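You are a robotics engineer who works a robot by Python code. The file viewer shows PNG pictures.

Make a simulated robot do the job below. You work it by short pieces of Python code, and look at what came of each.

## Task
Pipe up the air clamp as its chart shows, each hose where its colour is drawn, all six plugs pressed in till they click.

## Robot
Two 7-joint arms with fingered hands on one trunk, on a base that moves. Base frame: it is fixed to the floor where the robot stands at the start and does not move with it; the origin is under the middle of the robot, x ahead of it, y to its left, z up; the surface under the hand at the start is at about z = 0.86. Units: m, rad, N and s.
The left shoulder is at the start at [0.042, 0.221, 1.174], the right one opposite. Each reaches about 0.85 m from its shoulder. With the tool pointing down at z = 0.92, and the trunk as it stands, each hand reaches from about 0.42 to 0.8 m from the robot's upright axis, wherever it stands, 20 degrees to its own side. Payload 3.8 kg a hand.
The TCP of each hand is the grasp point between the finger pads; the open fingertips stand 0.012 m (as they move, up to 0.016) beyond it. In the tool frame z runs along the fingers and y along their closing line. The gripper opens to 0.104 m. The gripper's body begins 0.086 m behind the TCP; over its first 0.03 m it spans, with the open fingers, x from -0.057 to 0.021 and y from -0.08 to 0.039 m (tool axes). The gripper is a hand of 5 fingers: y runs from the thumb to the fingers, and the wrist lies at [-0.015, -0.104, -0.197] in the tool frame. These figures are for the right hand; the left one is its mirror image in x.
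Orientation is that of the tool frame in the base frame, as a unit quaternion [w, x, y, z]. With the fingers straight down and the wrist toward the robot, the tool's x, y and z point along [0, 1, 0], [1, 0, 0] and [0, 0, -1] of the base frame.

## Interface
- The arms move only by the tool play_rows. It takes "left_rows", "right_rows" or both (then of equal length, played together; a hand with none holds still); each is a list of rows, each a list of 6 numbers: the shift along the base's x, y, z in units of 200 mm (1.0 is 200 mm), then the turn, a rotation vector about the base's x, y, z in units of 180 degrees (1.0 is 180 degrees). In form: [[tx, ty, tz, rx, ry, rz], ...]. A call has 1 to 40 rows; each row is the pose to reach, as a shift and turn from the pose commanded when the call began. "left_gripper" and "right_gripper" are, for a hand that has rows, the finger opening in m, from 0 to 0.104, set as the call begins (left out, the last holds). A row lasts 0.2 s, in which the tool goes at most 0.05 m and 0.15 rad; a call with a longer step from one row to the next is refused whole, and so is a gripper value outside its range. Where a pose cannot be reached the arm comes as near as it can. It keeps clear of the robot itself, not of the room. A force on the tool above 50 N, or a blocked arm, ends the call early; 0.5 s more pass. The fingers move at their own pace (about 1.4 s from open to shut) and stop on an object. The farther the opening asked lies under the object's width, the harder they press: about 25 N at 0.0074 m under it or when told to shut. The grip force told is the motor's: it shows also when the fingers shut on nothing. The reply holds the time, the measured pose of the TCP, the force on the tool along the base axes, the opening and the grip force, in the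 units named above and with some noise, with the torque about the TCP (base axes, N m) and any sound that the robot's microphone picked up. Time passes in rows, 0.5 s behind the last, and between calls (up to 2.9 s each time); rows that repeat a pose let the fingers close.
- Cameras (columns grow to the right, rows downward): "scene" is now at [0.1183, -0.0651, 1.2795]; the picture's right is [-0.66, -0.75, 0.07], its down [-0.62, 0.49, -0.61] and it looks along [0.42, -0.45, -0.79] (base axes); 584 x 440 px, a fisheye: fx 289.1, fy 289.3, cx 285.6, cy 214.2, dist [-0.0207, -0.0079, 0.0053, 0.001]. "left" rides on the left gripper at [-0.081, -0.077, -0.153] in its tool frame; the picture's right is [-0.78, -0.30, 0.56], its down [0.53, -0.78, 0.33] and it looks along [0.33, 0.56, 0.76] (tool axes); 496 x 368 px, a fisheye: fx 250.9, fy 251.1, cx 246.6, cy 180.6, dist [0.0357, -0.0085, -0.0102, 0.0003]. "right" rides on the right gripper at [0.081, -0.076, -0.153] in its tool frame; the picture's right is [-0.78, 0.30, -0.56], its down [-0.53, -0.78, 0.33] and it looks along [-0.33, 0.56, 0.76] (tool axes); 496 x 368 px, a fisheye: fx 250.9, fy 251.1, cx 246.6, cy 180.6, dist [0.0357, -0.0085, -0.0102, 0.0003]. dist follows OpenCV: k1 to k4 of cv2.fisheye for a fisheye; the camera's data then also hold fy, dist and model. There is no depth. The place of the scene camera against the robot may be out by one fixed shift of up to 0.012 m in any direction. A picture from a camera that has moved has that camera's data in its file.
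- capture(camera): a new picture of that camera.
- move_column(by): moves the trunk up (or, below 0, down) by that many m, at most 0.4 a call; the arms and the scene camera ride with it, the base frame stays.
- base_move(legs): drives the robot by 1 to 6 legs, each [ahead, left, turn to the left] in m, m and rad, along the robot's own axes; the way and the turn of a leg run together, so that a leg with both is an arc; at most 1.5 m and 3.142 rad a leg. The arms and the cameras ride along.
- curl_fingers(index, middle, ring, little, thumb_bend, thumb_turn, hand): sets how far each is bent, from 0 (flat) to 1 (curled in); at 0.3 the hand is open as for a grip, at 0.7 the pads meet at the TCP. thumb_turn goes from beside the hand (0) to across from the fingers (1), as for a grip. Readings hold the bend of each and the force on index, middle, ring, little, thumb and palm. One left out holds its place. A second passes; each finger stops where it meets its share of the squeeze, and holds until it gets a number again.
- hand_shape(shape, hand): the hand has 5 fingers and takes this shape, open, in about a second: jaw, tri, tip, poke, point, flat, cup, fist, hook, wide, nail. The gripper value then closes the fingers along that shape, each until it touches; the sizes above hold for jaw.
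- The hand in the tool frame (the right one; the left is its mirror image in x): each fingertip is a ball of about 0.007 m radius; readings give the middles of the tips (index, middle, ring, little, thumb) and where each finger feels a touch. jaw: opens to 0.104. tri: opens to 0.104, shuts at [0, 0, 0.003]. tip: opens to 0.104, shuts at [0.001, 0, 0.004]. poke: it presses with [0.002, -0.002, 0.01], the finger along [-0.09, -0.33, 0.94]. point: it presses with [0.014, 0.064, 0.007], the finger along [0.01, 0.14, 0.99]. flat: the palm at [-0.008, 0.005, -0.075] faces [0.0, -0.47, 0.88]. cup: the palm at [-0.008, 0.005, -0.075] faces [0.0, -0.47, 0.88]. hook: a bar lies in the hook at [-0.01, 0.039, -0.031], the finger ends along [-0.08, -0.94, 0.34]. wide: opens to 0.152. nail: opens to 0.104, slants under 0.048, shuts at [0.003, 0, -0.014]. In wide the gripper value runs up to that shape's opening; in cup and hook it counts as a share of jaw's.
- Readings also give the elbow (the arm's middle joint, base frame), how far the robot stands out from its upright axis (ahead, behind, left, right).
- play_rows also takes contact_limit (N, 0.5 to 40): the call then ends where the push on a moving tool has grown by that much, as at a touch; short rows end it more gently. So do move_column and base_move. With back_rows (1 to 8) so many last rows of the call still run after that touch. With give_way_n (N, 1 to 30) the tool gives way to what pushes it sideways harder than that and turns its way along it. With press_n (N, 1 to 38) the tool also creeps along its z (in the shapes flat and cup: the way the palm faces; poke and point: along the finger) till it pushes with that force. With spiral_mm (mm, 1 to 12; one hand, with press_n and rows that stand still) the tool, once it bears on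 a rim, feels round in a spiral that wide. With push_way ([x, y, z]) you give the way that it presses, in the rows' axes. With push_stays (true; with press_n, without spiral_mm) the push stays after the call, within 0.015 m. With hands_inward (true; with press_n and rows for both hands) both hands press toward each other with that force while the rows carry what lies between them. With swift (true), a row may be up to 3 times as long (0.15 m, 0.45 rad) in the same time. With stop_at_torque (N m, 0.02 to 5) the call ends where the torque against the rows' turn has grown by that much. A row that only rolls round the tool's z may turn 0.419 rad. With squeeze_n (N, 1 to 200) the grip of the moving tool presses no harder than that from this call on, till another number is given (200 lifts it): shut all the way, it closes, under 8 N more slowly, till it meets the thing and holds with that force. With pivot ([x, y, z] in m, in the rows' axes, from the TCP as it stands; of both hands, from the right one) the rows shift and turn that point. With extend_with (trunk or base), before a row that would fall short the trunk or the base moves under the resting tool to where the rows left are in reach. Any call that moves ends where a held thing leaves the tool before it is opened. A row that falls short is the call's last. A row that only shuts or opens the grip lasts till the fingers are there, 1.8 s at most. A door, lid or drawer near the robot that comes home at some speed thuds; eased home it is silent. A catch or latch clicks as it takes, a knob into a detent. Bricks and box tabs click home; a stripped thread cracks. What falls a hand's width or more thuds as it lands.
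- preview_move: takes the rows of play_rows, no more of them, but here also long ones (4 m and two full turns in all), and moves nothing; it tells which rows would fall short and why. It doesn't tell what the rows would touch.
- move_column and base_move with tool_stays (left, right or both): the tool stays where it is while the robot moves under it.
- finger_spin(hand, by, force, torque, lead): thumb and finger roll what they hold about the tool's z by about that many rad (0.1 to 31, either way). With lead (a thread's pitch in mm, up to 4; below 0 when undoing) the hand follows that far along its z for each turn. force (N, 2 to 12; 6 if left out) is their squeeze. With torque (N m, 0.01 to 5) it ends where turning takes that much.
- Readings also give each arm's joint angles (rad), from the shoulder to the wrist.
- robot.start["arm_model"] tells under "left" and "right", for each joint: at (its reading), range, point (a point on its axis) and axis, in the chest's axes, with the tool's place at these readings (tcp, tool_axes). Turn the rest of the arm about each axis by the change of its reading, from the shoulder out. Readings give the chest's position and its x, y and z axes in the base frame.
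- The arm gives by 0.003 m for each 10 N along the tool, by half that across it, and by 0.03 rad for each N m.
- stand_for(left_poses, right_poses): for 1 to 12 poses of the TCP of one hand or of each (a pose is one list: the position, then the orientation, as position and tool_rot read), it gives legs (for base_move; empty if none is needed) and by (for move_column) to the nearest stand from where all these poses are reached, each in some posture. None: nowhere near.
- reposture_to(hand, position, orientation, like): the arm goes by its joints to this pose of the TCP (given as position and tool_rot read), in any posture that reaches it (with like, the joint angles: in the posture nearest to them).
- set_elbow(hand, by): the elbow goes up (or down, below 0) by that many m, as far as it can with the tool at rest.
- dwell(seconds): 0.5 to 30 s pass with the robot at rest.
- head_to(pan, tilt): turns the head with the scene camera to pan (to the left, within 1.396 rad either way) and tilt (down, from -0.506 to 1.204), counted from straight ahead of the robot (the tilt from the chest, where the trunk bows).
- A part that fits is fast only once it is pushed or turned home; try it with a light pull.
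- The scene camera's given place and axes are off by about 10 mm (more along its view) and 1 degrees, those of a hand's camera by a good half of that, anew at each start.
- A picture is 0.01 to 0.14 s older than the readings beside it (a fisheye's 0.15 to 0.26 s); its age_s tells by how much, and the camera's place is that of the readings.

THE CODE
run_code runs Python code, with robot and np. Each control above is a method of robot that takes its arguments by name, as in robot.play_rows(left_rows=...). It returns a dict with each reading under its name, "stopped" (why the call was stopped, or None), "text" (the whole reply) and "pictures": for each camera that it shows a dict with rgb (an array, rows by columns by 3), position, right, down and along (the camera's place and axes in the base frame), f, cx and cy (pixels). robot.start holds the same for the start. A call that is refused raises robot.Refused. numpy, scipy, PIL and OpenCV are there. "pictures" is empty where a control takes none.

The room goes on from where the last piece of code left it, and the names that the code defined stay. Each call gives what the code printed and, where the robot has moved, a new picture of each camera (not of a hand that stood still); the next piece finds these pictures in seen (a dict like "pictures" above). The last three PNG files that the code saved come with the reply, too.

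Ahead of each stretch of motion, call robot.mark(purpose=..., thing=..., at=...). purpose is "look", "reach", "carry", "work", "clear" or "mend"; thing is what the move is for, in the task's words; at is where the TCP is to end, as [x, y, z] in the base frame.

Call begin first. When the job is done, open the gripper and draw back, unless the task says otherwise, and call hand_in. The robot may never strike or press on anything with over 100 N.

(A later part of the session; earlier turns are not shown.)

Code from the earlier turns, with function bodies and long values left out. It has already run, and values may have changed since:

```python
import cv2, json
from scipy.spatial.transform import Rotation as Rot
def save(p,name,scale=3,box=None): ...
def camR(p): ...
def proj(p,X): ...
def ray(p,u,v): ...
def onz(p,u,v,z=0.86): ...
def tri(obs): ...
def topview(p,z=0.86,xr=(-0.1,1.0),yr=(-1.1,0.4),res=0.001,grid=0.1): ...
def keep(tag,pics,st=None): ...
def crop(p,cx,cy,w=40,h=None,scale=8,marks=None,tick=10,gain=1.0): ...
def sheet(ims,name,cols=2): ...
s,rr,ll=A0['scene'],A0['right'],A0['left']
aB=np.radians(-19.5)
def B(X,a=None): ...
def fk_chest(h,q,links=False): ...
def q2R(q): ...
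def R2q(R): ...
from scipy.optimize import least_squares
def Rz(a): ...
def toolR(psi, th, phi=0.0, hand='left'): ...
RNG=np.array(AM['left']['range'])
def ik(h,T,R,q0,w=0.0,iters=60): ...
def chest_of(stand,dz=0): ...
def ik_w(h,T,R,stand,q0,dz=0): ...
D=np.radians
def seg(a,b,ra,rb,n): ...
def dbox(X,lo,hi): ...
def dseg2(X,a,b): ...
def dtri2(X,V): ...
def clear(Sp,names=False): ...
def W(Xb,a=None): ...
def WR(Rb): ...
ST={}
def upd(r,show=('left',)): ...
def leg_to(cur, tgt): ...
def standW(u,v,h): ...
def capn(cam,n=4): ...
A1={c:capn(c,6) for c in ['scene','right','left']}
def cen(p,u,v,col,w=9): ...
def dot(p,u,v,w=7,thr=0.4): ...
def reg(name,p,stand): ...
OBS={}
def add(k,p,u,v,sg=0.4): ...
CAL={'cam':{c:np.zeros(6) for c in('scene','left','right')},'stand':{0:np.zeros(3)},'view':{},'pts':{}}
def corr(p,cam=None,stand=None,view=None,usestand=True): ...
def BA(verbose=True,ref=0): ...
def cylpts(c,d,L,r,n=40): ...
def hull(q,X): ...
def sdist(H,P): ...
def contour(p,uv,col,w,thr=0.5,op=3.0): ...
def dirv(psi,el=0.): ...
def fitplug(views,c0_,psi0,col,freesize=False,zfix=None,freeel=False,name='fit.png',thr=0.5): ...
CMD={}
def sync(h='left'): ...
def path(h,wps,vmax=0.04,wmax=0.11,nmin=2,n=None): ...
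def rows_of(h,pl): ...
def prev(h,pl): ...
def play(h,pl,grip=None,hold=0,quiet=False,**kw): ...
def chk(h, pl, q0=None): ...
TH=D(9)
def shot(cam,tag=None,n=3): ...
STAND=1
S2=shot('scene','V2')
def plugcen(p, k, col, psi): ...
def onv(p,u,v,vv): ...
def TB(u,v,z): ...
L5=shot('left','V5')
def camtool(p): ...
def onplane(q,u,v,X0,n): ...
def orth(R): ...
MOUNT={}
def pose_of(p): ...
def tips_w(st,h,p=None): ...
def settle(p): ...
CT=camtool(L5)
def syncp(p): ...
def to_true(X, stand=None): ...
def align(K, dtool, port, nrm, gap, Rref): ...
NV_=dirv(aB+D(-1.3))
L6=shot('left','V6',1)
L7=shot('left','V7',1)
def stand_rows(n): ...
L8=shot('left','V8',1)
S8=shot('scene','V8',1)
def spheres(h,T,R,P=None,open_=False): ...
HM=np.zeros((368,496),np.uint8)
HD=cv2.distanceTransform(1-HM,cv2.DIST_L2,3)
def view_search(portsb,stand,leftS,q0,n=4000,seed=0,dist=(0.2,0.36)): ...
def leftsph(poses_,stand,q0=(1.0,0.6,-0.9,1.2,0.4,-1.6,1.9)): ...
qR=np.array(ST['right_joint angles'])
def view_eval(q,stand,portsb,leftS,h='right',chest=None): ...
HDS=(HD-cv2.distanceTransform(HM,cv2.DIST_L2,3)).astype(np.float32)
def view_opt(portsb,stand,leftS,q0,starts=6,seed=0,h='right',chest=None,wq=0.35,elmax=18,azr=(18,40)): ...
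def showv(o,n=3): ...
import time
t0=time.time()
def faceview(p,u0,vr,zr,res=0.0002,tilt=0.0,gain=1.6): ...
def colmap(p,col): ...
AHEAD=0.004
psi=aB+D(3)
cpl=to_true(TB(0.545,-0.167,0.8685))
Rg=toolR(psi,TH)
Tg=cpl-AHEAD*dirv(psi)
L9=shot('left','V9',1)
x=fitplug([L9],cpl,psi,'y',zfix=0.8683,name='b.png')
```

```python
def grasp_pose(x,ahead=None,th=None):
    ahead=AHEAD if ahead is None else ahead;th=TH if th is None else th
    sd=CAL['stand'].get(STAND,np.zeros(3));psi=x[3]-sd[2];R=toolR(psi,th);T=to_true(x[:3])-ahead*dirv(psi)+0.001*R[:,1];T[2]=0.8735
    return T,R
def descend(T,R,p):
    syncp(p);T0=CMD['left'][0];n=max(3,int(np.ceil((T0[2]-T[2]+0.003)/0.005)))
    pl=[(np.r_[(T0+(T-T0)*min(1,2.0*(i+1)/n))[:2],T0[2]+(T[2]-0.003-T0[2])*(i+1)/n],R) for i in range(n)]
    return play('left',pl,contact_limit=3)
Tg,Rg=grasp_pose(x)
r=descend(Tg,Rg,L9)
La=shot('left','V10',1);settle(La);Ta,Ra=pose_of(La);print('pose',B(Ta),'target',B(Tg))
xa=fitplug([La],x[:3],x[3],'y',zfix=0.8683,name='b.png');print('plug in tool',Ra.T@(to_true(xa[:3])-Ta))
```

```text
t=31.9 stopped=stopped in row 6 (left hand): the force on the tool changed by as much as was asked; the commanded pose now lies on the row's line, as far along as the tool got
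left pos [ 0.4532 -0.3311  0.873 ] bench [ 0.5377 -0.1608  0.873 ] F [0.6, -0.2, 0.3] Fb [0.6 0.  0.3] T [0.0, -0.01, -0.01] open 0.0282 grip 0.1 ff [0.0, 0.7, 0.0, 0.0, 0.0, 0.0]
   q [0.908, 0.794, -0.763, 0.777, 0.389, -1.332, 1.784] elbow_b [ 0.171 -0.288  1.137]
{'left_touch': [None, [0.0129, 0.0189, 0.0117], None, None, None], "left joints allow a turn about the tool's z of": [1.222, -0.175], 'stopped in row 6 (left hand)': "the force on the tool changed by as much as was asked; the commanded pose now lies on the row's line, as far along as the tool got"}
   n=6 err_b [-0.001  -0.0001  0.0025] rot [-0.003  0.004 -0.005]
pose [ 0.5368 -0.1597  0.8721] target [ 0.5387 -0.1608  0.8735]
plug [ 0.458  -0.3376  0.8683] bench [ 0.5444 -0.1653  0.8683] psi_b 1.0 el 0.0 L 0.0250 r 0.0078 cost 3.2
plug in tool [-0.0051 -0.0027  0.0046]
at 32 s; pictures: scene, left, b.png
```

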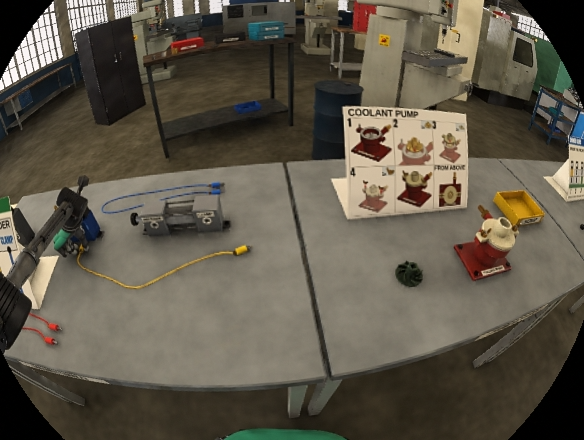

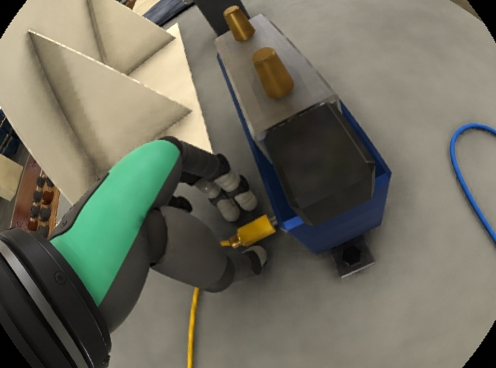

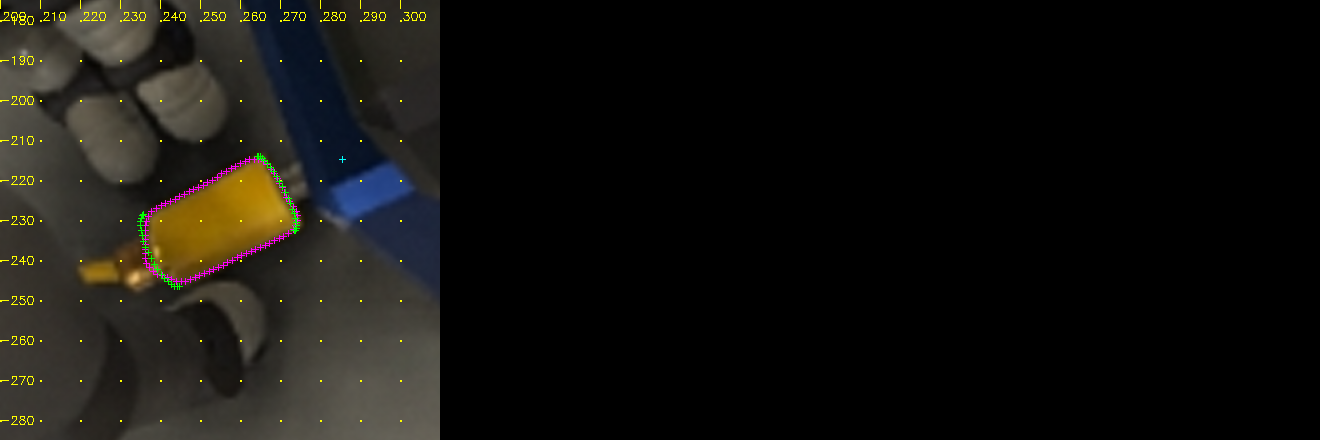

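```python
syncp(La)
r=play('left',[(Ta+0.0016*dirv(xa[3])-0.0014*Ra[:,1]+[0,0,-0.0003],Ra)],grip=0.0,hold=3,squeeze_n=20);print(r['left_fingertips'])
Lb=shot('left','V11',3);settle(Lb);Tb,Rb=pose_of(Lb);print('pose',B(Tb))
sheet([crop(Lb,258,226,35,22,16,gain=1.5,tick=5)],'a.png',1)
```

```text
t=33.2 stopped=None
left pos [ 0.4542 -0.333   0.8729] bench [ 0.5393 -0.1623  0.8729] F [-0.1, 0.4, 1.8] Fb [-0.2  0.3  1.8] T [-0.02, -0.03, 0.03] open 0.0106 grip 20.0 ff [9.7, 8.5, 0.0, 0.0, 17.1, 0.1]
   q [0.916, 0.784, -0.764, 0.759, 0.384, -1.326, 1.782] elbow_b [ 0.174 -0.291  1.133]
{'left_mean force': [0.28, 1.04, 2.41], 'left_touch': [[-0.0075, 0.0084, 0.0048], [0.009, 0.0069, 0.0044], None, None, [0.0006, -0.0076, 0.0029]], 'right_mean force': [0.1, -0.02, 0.23], "left joints allow a turn about the tool's z of": [1.222, -0.175]}
   n=4 err_b [ 0.0009 -0.0012  0.0011] rot [-0.004 -0.    -0.001]
[[-0.008, 0.0128, 0.0037], [0.0088, 0.012, 0.0038], [0.0253, -0.0064, -0.0576], [0.0354, -0.008, -0.0647], [0.0001, -0.0122, 0.0026]]
pose [ 0.5388 -0.1611  0.873 ]
at 33 s; pictures: scene, left, a.png
```

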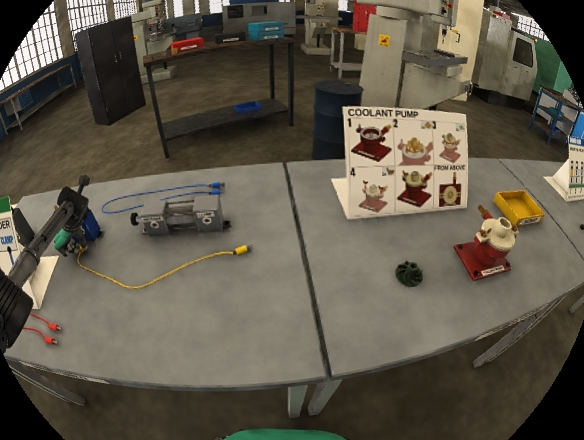

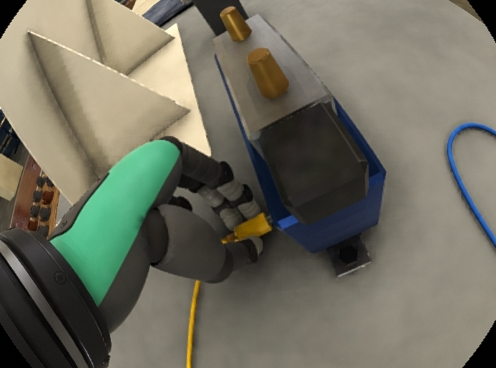

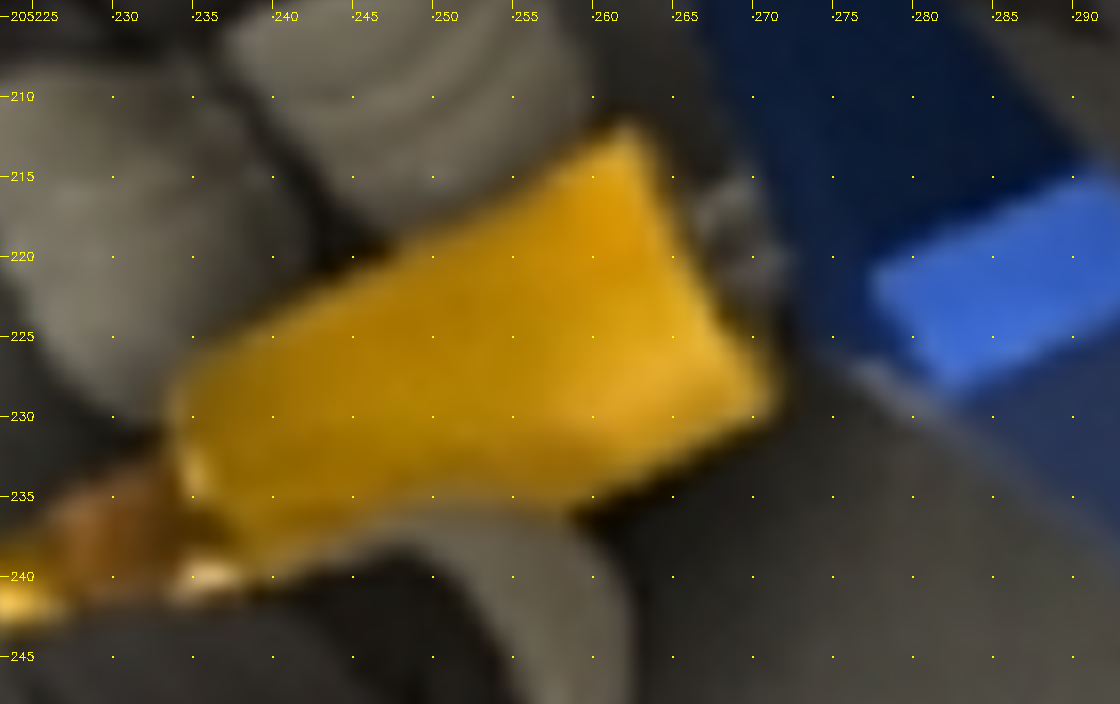

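```python
ZPL=0.8683
qb=corr(Lb,usestand=False);upb=Rb.T@[0,0,1]
Fb_=Rb.T@(onz(qb,266.7,220.7,ZPL)-Tb);print('front in tool',Fb_)
syncp(Lb)
robot.mark(purpose='carry',thing='yellow hose plug to valve port B',at=list(Tb+[0,0,0.0345]-0.009*NV_))
r=play('left',path('left',[(Tb+[0,0,0.012]-0.006*NV_,Rb),(Tb+[0,0,0.0345]-0.009*NV_,Rb)],vmax=0.012),hold=1);print(r['left_fingertips'])
Lc=shot('left','V12',3);settle(Lc);Tc,Rc=pose_of(Lc);print('pose',B(Tc))
sheet([crop(Lc,262,222,40,25,15,gain=1.5,tick=5)],'a.png',1)
sheet([crop(Lc,275,185,45,70,8,gain=1.8,tick=10,marks=[proj(corr(Lc),CAL['pts'][k]) for k in 'AB'])],'b.png',1)
```

```text
front in tool [-0.0162  0.0005  0.0073]
t=34.6 stopped=None
left pos [ 0.4452 -0.3298  0.907 ] bench [ 0.5298 -0.1623  0.907 ] F [1.0, 0.6, -0.3] Fb [ 0.7  0.9 -0.3] T [0.0, 0.02, 0.0] open 0.0097 grip 19.9 ff [9.4, 8.3, 0.1, 0.0, 18.4, 0.1]
   q [0.876, 0.878, -0.726, 0.948, 0.417, -1.438, 1.787] elbow_b [ 0.157 -0.266  1.139]
{'left_touch': [[-0.0077, 0.0079, 0.0043], [0.0093, 0.007, 0.0031], None, None, [0.0013, -0.007, 0.0029]], "left joints allow a turn about the tool's z of": [1.396, -0.349]}
   n=6 err_b [-0.0001 -0.0014 -0.0005] rot [-0.003  0.    -0.   ]
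[[-0.008, 0.0128, 0.0037], [0.0114, 0.0123, 0.0029], [0.0252, -0.0058, -0.0654], [0.0355, -0.0058, -0.0697], [0.0009, -0.0121, 0.0022]]
pose [ 0.5304 -0.1608  0.9067]
at 35 s; pictures: scene, left, a.png, b.png
```

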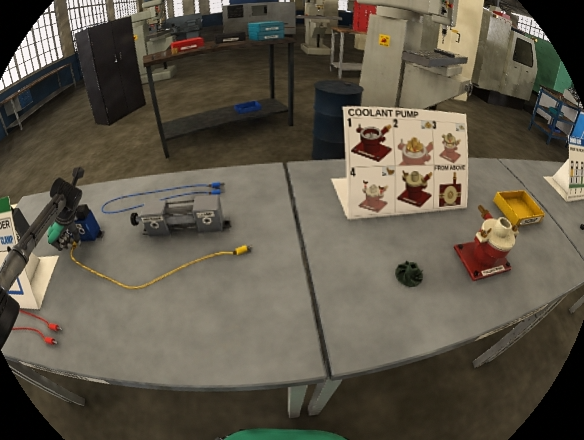

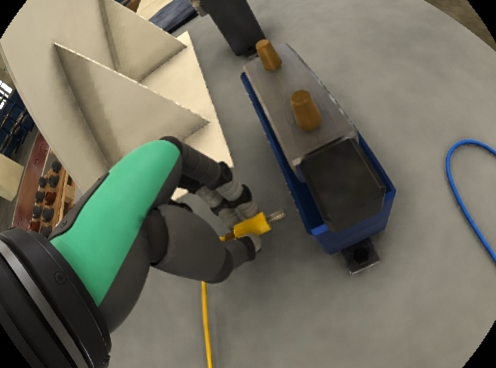

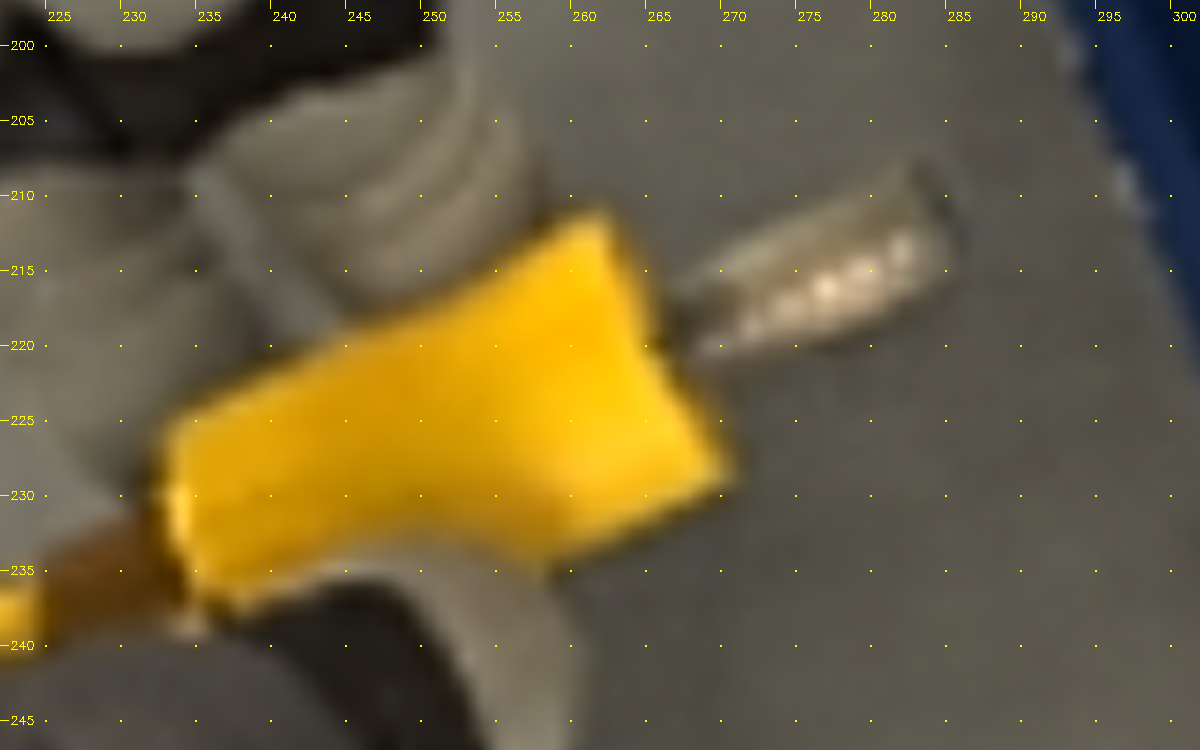

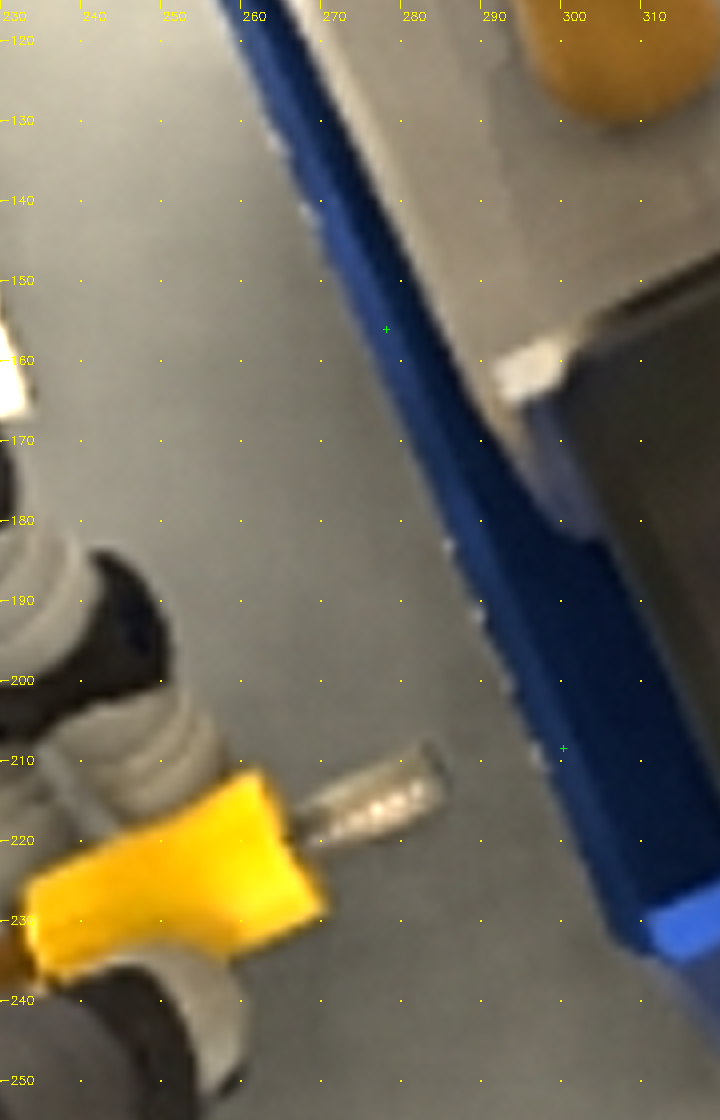

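```python
Fc=onplane(CT,266.0,220.0,Fb_,upb);Kt=onplane(CT,284.7,210.8,Fb_,upb);dt=(Kt-Fc)/np.linalg.norm(Kt-Fc)
print('front',Fc,'tip',Kt,'len',np.linalg.norm(Kt-Fc),'dir bench',B(Rc@dt))
port=to_true(CAL['pts']['B']);print('port',B(port),'tip-port',B(Tc+Rc@Kt-port))
lab=CAL['pts']['B']+[0,0,0.029];print('label top pred',proj(corr(Lc),lab),proj(corr(Lc),lab+W([0,0.011,0])),proj(corr(Lc),lab-W([0,0.011,0])))
# keep the port on its ray but at the height measured over the bench
qc=corr(Lc,usestand=False);uvp=proj(qc,port);port2=onz(qc,*uvp,ZPL+0.0348);print('port2',B(port2))
Tp,Rp=align(Kt,dt,port2,NV_,0.004,Rc);print('move',B(Tp-Tc),np.degrees(B(Rot.from_matrix(Rp@Rc.T).as_rotvec())))
```

```text
front [-0.0158  0.0013  0.0073] tip [-0.0315  0.0011  0.0097] len 0.015891942554124797 dir bench [ 1.     -0.0012 -0.001 ]
port [ 0.5746 -0.1641  0.9038] tip-port [-0.0116  0.0047 -0.0018]
label top pred [289.1311 194.1864] [282.7779 180.1908] [295.828  209.1362]
port2 [ 0.5745 -0.1638  0.9031]
move [ 0.0075 -0.0036  0.0011] [-0.0013 -0.0565 -1.2324]
at 35 s; pictures: none, as the robot has not moved
```

```python
def look(tag,n=2,port=None,scene=True):
    p=shot('left',tag,n);settle(p);T,R=pose_of(p)
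    if port is not None: print('tip-port (bench) mm',np.round(1000*B(T+R@Kt-port),1))
    return p,T,R
syncp(Lc)
Tp=Tp+W([0,-0.0003,0.0002])
robot.mark(purpose='work',thing='yellow hose plug into valve port B',at=list(Tp+NV_*0.02))
r=play('left',path('left',[(Tp,Rp)],n=2),hold=1)
Ld,Td,Rd=look('V13',1,port2)
sheet([crop(Ld,262,222,40,25,15,gain=1.5,tick=5,marks=[proj(corr(Ld,usestand=False),port2),tuple(proj(CT,Kt))+((255,0,0),)])],'a.png',1)
```

```text
t=35.5 stopped=None
left pos [ 0.452  -0.3355  0.9094] bench [ 0.5381 -0.1654  0.9094] F [-0.4, -0.4, 0.2] Fb [-0.2 -0.5  0.2] T [0.0, 0.0, -0.03] open 0.0102 grip 14.1 ff [6.1, 6.7, 0.1, 0.0, 13.2, 0.1]
   q [0.902, 0.855, -0.733, 0.909, 0.407, -1.419, 1.756] elbow_b [ 0.164 -0.275  1.142]
{'left_touch': [[-0.0092, 0.0074, 0.0046], [0.0079, 0.0079, 0.0033], None, None, [0.0007, -0.008, 0.0024]], "left joints allow a turn about the tool's z of": [1.396, -0.349]}
   n=3 err_b [ 0.0002 -0.0006  0.0014] rot [-0.004 -0.     0.001]
tip-port (bench) mm [-4.4  0.4 -1.1]
at 36 s; pictures: scene, left, a.png
```

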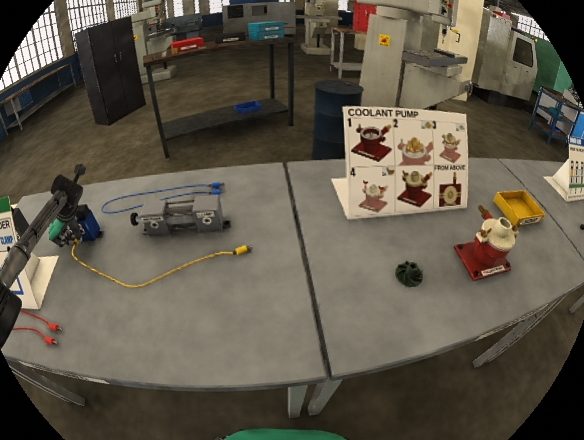

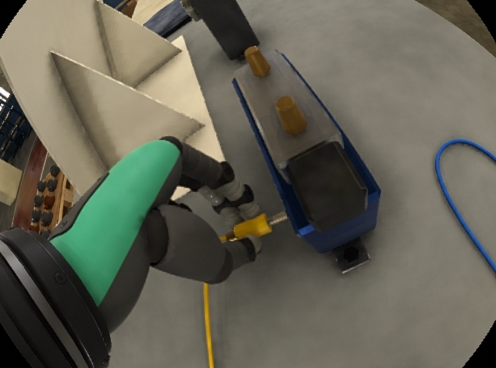

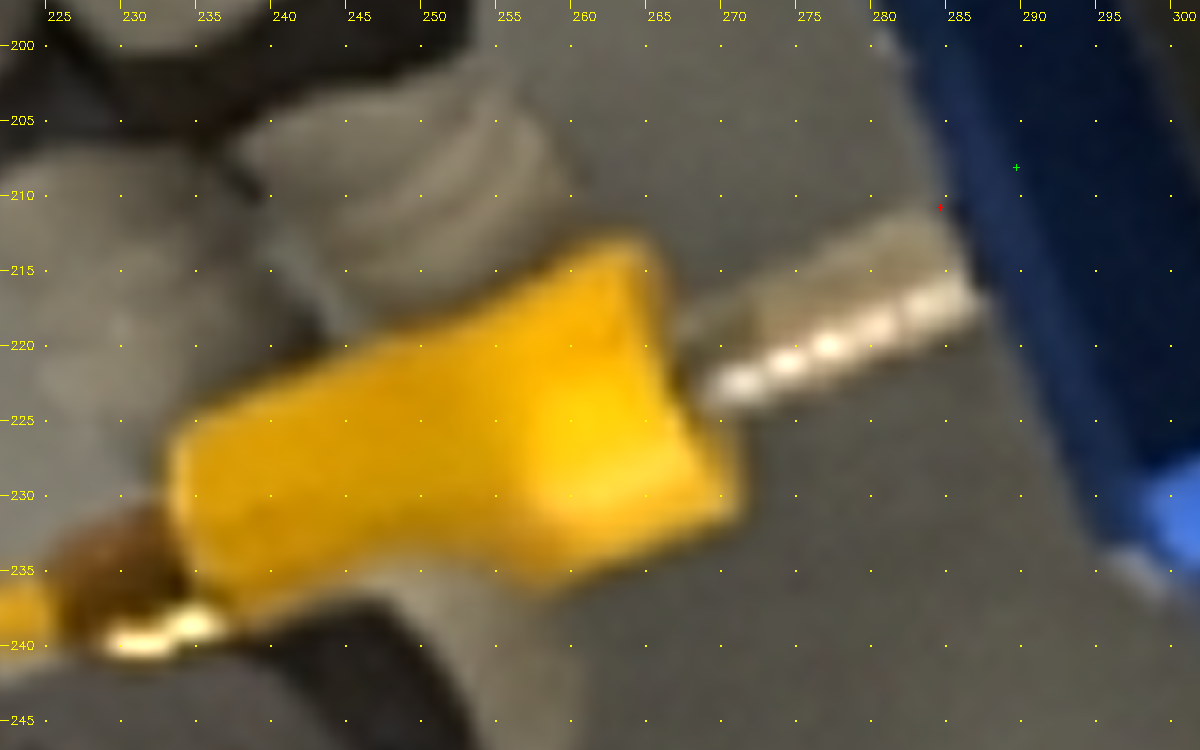

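```python
Fc=onplane(CT,267.3,222.2,Fb_,upb);Kt=onplane(CT,286.0,213.7,Fb_,upb);dt=(Kt-Fc)/np.linalg.norm(Kt-Fc)
print('front',Fc,'tip',Kt,'len',np.linalg.norm(Kt-Fc),'dir bench',B(Rd@dt),'tip-port',B(Td+Rd@Kt-port2))
dt=Rot.from_rotvec(upb*D(-0.8)).as_matrix()@dt
Tp,Rp=align(Kt,dt,port2,NV_,0.003,Rd);print('move',B(Tp-Td),np.degrees(B(Rot.from_matrix(Rp@Rd.T).as_rotvec())))
syncp(Ld)
pl=[(Tp,Rp)]*3+[(Tp+NV_*d,Rp) for d in np.arange(0.002,0.0201,0.002)]
r=play('left',pl,contact_limit=4)
Le,Te,Re=look('V14',1,port2)
sheet([crop(Le,262,222,40,25,15,gain=1.5,tick=5,marks=[proj(corr(Le,usestand=False),port2),tuple(proj(CT,Kt))+((255,0,0),)])],'a.png',1)
```

```text
front [-0.0162 -0.0008  0.0073] tip [-0.0316 -0.0015  0.0097] len 0.015608623980720989 dir bench [ 0.9985 -0.0545 -0.0012] tip-port [-0.0044 -0.0021 -0.0011]
move [0.0013 0.0007 0.001 ] [-0.0016 -0.069   2.6247]
t=37.7 stopped=stopped in row 8 (left hand): the force on the tool changed by as much as was asked; the commanded pose now lies on the row's line, as far along as the tool got
left pos [ 0.4569 -0.3384  0.9105] bench [ 0.5437 -0.1665  0.9105] F [-2.6, 1.4, 0.2] Fb [-2.9  0.5  0.2] T [0.02, 0.03, -0.01] open 0.0099 grip 19.1 ff [9.0, 8.6, 0.0, 0.1, 17.8, 0.0]
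   q [0.955, 0.803, -0.738, 0.819, 0.377, -1.426, 1.768] elbow_b [ 0.176 -0.285  1.144]
{'left_touch': [[-0.0074, 0.0067, 0.0051], [0.0075, 0.007, 0.0035], None, None, [0.0009, -0.0067, 0.0032]], "left joints allow a turn about the tool's z of": [1.396, -0.175], 'stopped in row 8 (left hand)': "the force on the tool changed by as much as was asked; the commanded pose now lies on the row's line, as far along as the tool got"}
   n=13 err_b [-0.0151 -0.0027  0.0027] rot [0.    0.001 0.002]
tip-port (bench) mm [ 0.4 -2.3  0.1]
at 38 s; pictures: scene, left, a.png
```

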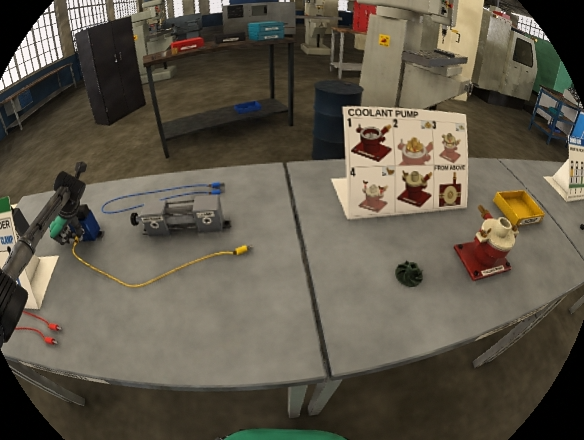

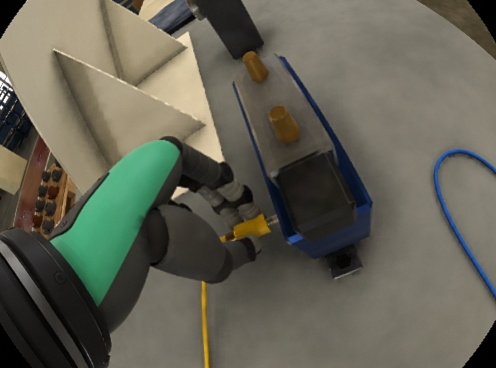

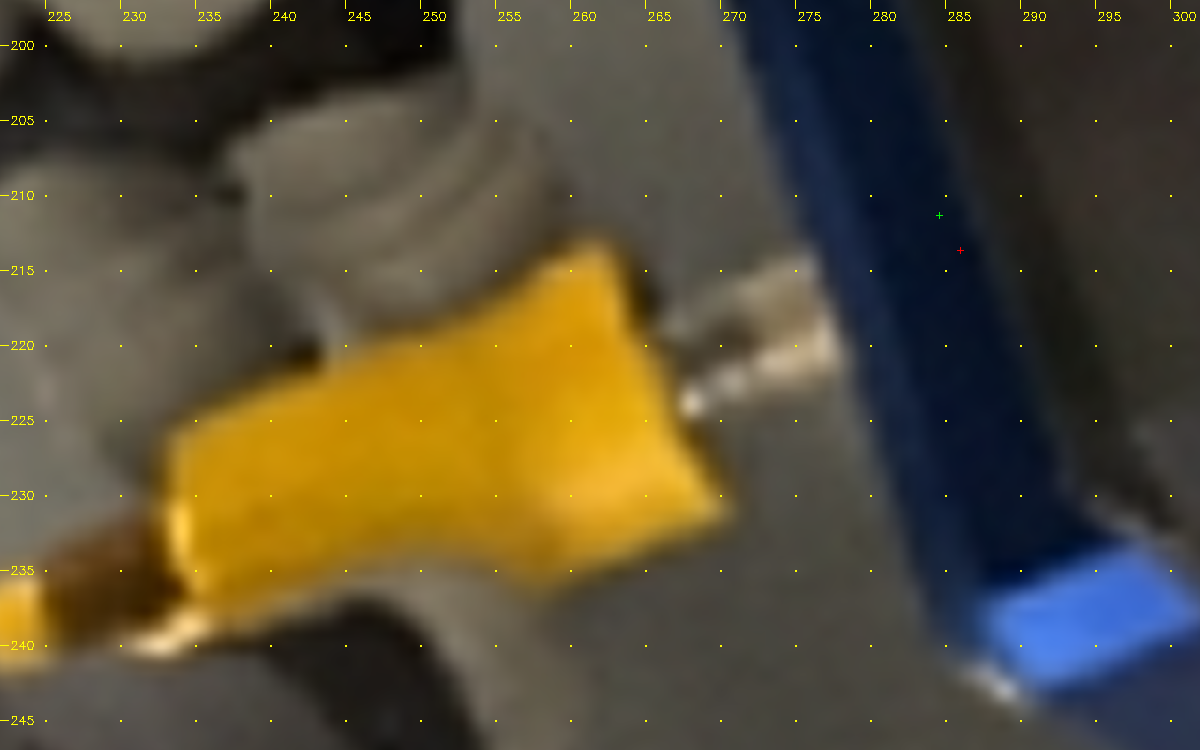

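```python
syncp(Le)
lat=np.cross([0,0,1],NV_)
pl=[(Te+lat*d,Re) for d in(0.0008,0.0016,0.0024,0.003)]
r=play('left',pl,hold=3,press_n=2.5,push_way=[float(x) for x in NV_])
Lf,Tf,Rf=look('V15',1,port2)
sheet([crop(Lf,262,222,40,25,15,gain=1.5,tick=5,marks=[proj(corr(Lf,usestand=False),port2),tuple(proj(CT,Kt))+((255,0,0),)])],'a.png',1)
```

```text
t=39.2 stopped=None
left pos [ 0.4583 -0.3339  0.9087] bench [ 0.5435 -0.1618  0.9087] F [-3.7, 0.8, -0.4] Fb [-3.8 -0.5 -0.4] T [0.0, 0.02, -0.03] open 0.0084 grip 19.7 ff [9.4, 8.6, 0.0, 0.1, 18.2, 0.0]
   q [0.962, 0.799, -0.738, 0.799, 0.375, -1.417, 1.758] elbow_b [ 0.177 -0.29   1.146]
{'left_mean force': [-2.72, 0.31, 0.33], 'left_touch': [[-0.007, 0.0078, 0.0054], [0.0087, 0.0065, 0.0037], None, None, [0.0002, -0.0088, 0.0033]], 'right_mean force': [0.05, -0.27, -0.1], "left joints allow a turn about the tool's z of": [1.396, -0.175]}
   n=7 err_b [0.0012 0.0011 0.0007] rot [ 0.     0.001 -0.003]
tip-port (bench) mm [1.9 1.4 1.5]
at 39 s; pictures: scene, left, a.png
```

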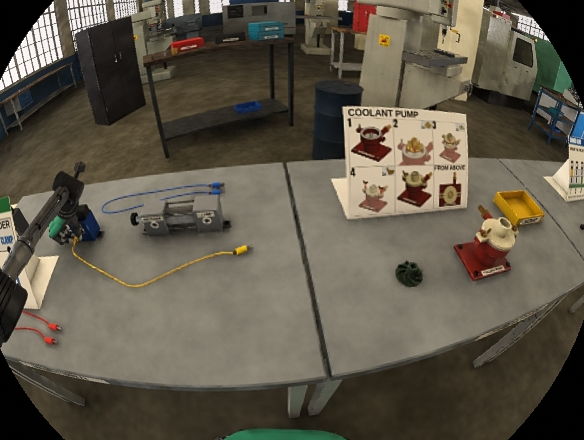

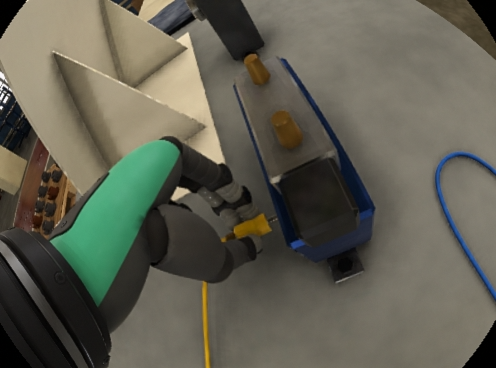

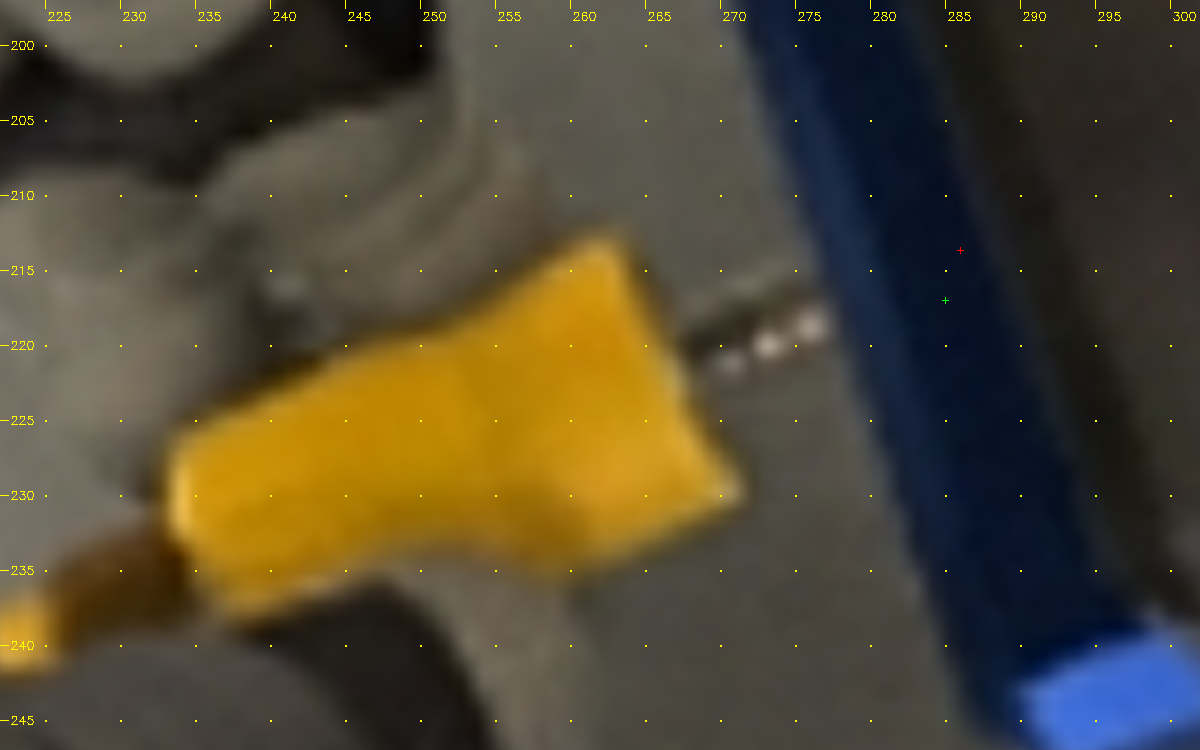

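```python
Sf=shot('scene','V15',8);Sf['st']=Lf['st'];qs=corr(Sf,usestand=False)
mk=[proj(qs,Tf+Rf@(Kt-dt*l)) for l in(0,0.0156,0.0406,0.048)]
sheet([crop(Sf,76,236,14,14,30,gain=1.7,tick=5,marks=mk+[tuple(proj(qs,port2))+((255,0,0),)]),crop(Sf,76,236,14,14,30,gain=1.7,tick=5)],'a.png',2)
sheet([crop(p,320,170,80,120,3,tick=20,gain=1.6) for p in(Lb,Lc,Ld,Le,Lf)]+[crop(L5,385,110,80,120,3,tick=20,gain=1.6)],'b.png',3)
print(ST['left_fingertips'])
```

```text
[[-0.0068, 0.0114, 0.0036], [0.0089, 0.0109, 0.0034], [0.025, -0.0041, -0.0651], [0.0371, -0.0057, -0.0703], [-0.0003, -0.0109, 0.0026]]
at 39 s; pictures: a.png, b.png
```

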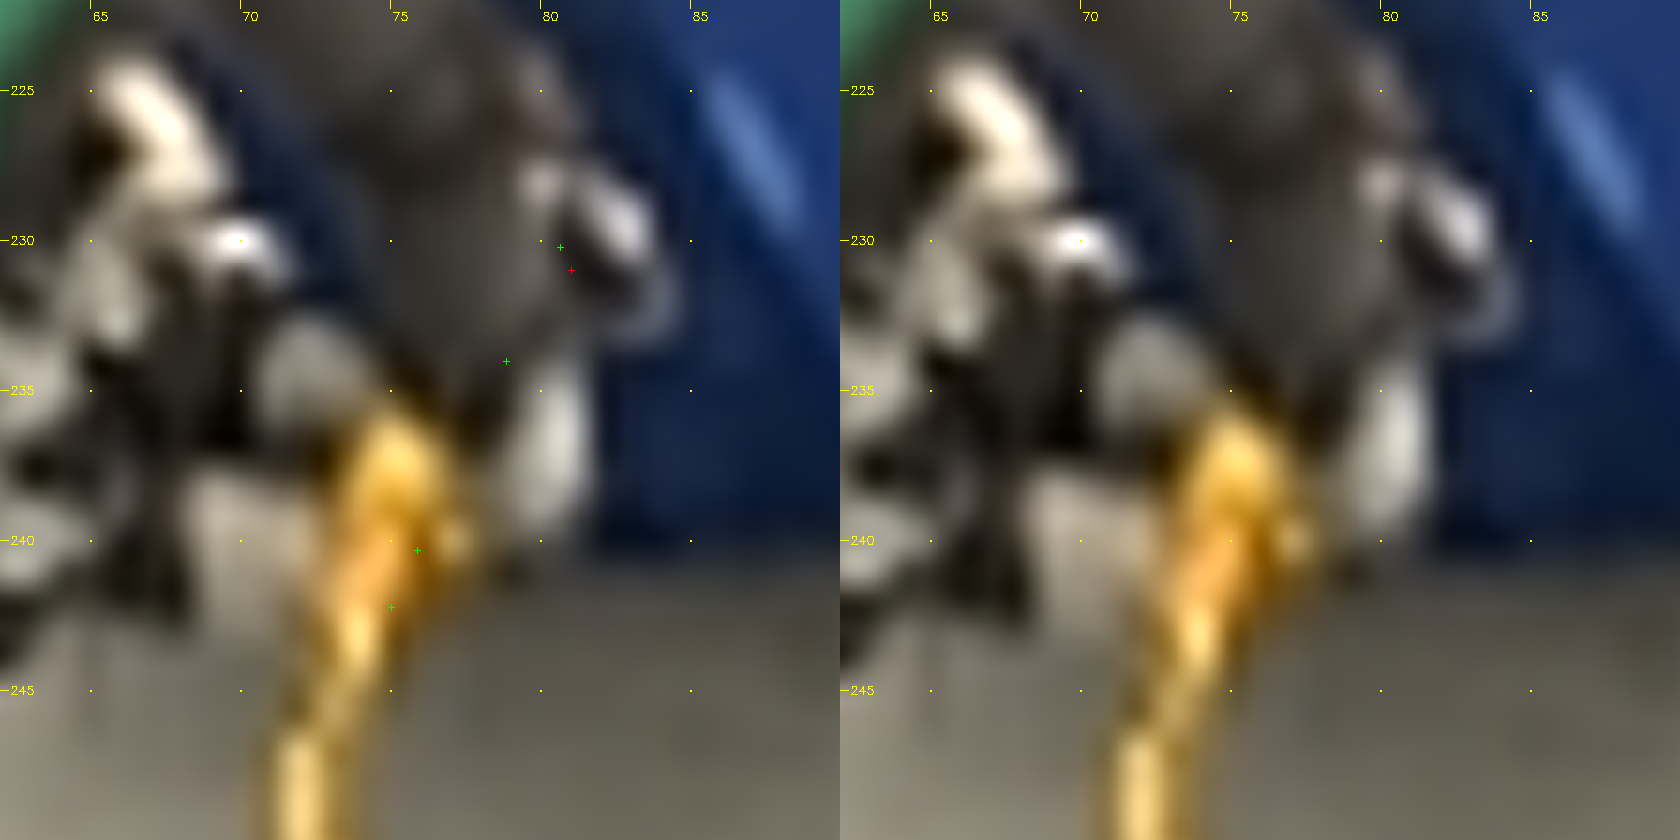

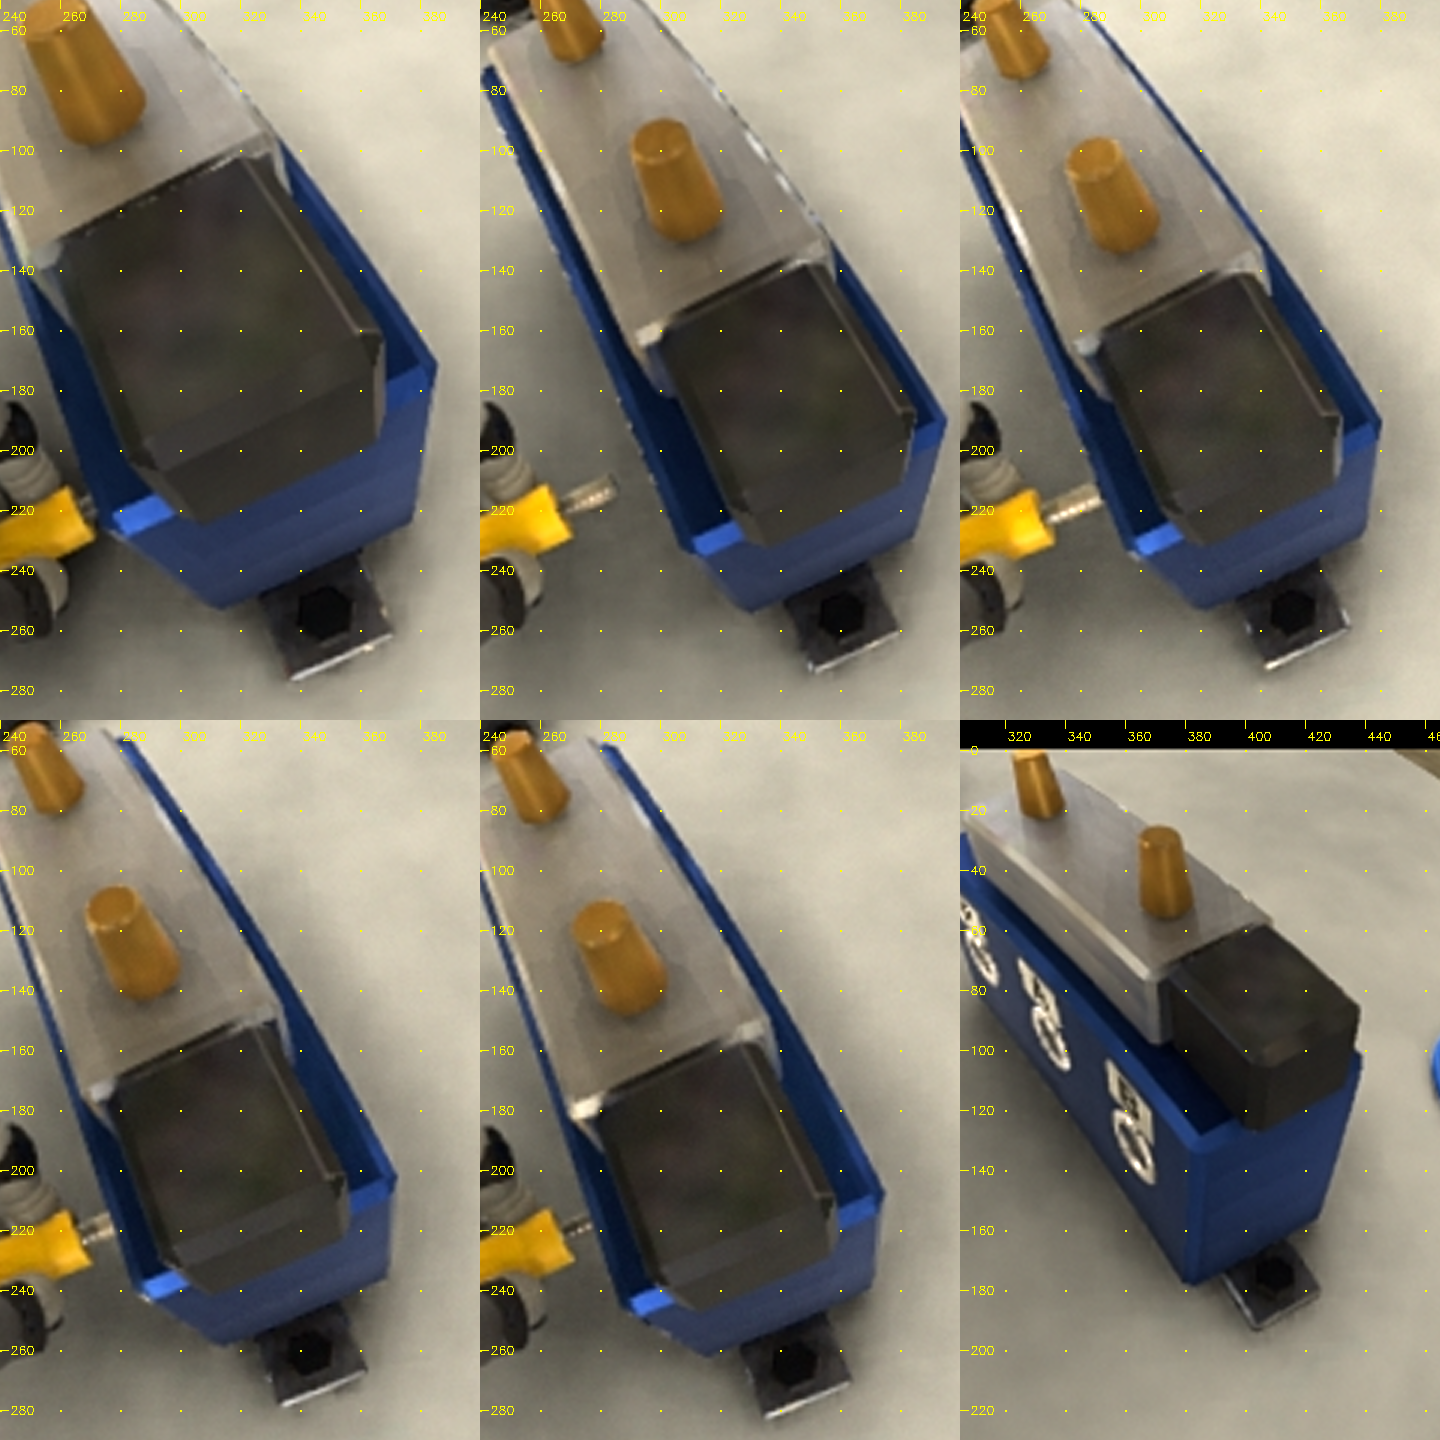

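```python
def patch(p,X,n,half,res):
    n=np.array(n,float);a=np.cross(n,[0,1,0.3]);a/=np.linalg.norm(a);b=np.cross(n,a);g=np.arange(-half,half+res/2,res);U,V=np.meshgrid(g,g)
    uv=proj(corr(p),X+U[...,None]*a+V[...,None]*b).astype(np.float32)
    return cv2.remap(np.asarray(p['rgb']).astype(np.float32),uv[...,0],uv[...,1],cv2.INTER_CUBIC),a,b,uv
def track(k,ref,views,half=0.008,res=0.0004,search=0.005,n=(0,0,1),X=None,sg=0.35,minc=0.8):
    X=CAL['pts'][k] if X is None else X
    o=[o for o in OBS[k] if o[0]==ref['name']][0];Xr=onplane(corr(ref),o[1],o[2],X,np.array(n,float));t,_,_,_=patch(ref,Xr,n,half,res);out=[]
    for p in views:
        if p is ref: continue
        im,a,b,uv=patch(p,X,n,half+search,res)
        if uv.min()<1 or uv[...,0].max()>p['rgb'].shape[1]-2 or uv[...,1].max()>p['rgb'].shape[0]-2: continue
        m=cv2.matchTemplate(im,t,cv2.TM_CCOEFF_NORMED);_,mx,_,(i,j)=cv2.minMaxLoc(m)
        if mx<minc or min(i,j)==0 or max(i,j)==m.shape[0]-1: out.append((p['name'],round(mx,2),'x'));continue
        di=(m[j,i-1]-m[j,i+1])/(2*(m[j,i-1]-2*m[j,i]+m[j,i+1]));dj=(m[j-1,i]-m[j+1,i])/(2*(m[j-1,i]-2*m[j,i]+m[j+1,i]));c=(m.shape[0]-1)/2
        u=proj(corr(p),X+(i+di-c)*res*a+(j+dj-c)*res*b);add(k,p,u[0],u[1],sg);out.append((p['name'],round(mx,2)))
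    return out
def newpt(k,ref,u,v,z): add(k,ref,u,v,0.35);CAL['pts'][k]=onz(corr(ref),u,v,z)
LV=[L5,L6,L7,L8,L9,La,Lb,Lc,Ld,Le,Lf]
X,e=tri([(corr(Lc),300.3,97),(corr(L5),371.5,28.7)]);print('silencer',B(X),e);newpt('sil2',Lc,300.3,97,X[2])
X,e=tri([(corr(Lc),360.3,254.3),(corr(L5),409.5,175.5)]);print('bolt',B(X),e);newpt('vbolt',Lc,360.3,254.3,X[2])
newpt('vcorR',Lc,395,190.5,0.938);newpt('vcorF',Lc,311,231,0.939)
add('gus',Lc,*proj(corr(Lc),CAL['pts']['gus']))
sheet([crop(Lc,207,121,10,10,15,tick=5,marks=[proj(corr(Lc),CAL['pts']['gus'])])],'c.png',1)
for k,h in[('sil2',0.0045),('vbolt',0.008),('vcorR',0.005),('vcorF',0.005)]: print(k,track(k,Lc,LV,half=h,minc=0.7))
for k in['gus','gus2','footL']: print(k,track(k,L5,LV,half=0.012,res=0.0006,search=0.008,sg=0.5))
```

```text
silencer [ 0.608 -0.145  0.98 ] [0.0004, 0.0004]
bolt [ 0.6013 -0.2098  0.867 ] [0.0009, 0.0009]
sil2 [('V5left', 0.79), ('V6left', 0.92), ('V7left', 0.64, 'x'), ('V8left', 0.69, 'x'), ('V9left', 0.8), ('V10left', 0.6, 'x'), ('V11left', 0.66, 'x'), ('V13left', 0.74), ('V14left', 0.82), ('V15left', 0.77)]
vbolt [('V5left', 0.88), ('V6left', 0.95), ('V7left', 0.95), ('V8left', 0.96), ('V9left', 0.96), ('V10left', 0.95), ('V11left', 0.98), ('V13left', 0.97), ('V14left', 0.97), ('V15left', 0.97)]
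vcorR [('V5left', 0.88), ('V6left', 0.99), ('V7left', 0.97), ('V8left', 0.95), ('V9left', 0.98), ('V10left', 0.98), ('V11left', 0.99), ('V13left', 0.99), ('V14left', 0.97), ('V15left', 0.96)]
vcorF [('V5left', 0.52, 'x'), ('V6left', 0.98), ('V7left', 0.96), ('V8left', 0.86), ('V9left', 0.87), ('V10left', 0.85), ('V11left', 0.82), ('V13left', 0.96), ('V14left', 0.93), ('V15left', 0.96)]
gus [('V6left', 0.94), ('V7left', 0.91), ('V8left', 0.96), ('V9left', 0.94), ('V10left', 0.95), ('V11left', 0.96), ('V12left', 0.93), ('V13left', 0.95), ('V14left', 0.95), ('V15left', 0.96)]
gus2 [('V6left', 0.98), ('V7left', 0.97), ('V8left', 0.97), ('V9left', 0.97), ('V10left', 0.98), ('V11left', 0.98), ('V12left', 0.97), ('V13left', 0.98), ('V14left', 0.97), ('V15left', 0.98)]
footL [('V6left', 0.99), ('V7left', 0.99), ('V8left', 0.99), ('V9left', 0.99), ('V10left', 0.99), ('V11left', 0.99), ('V12left', 0.99), ('V13left', 0.99), ('V14left', 0.99), ('V15left', 0.99)]
at 39 s; pictures: c.png
```

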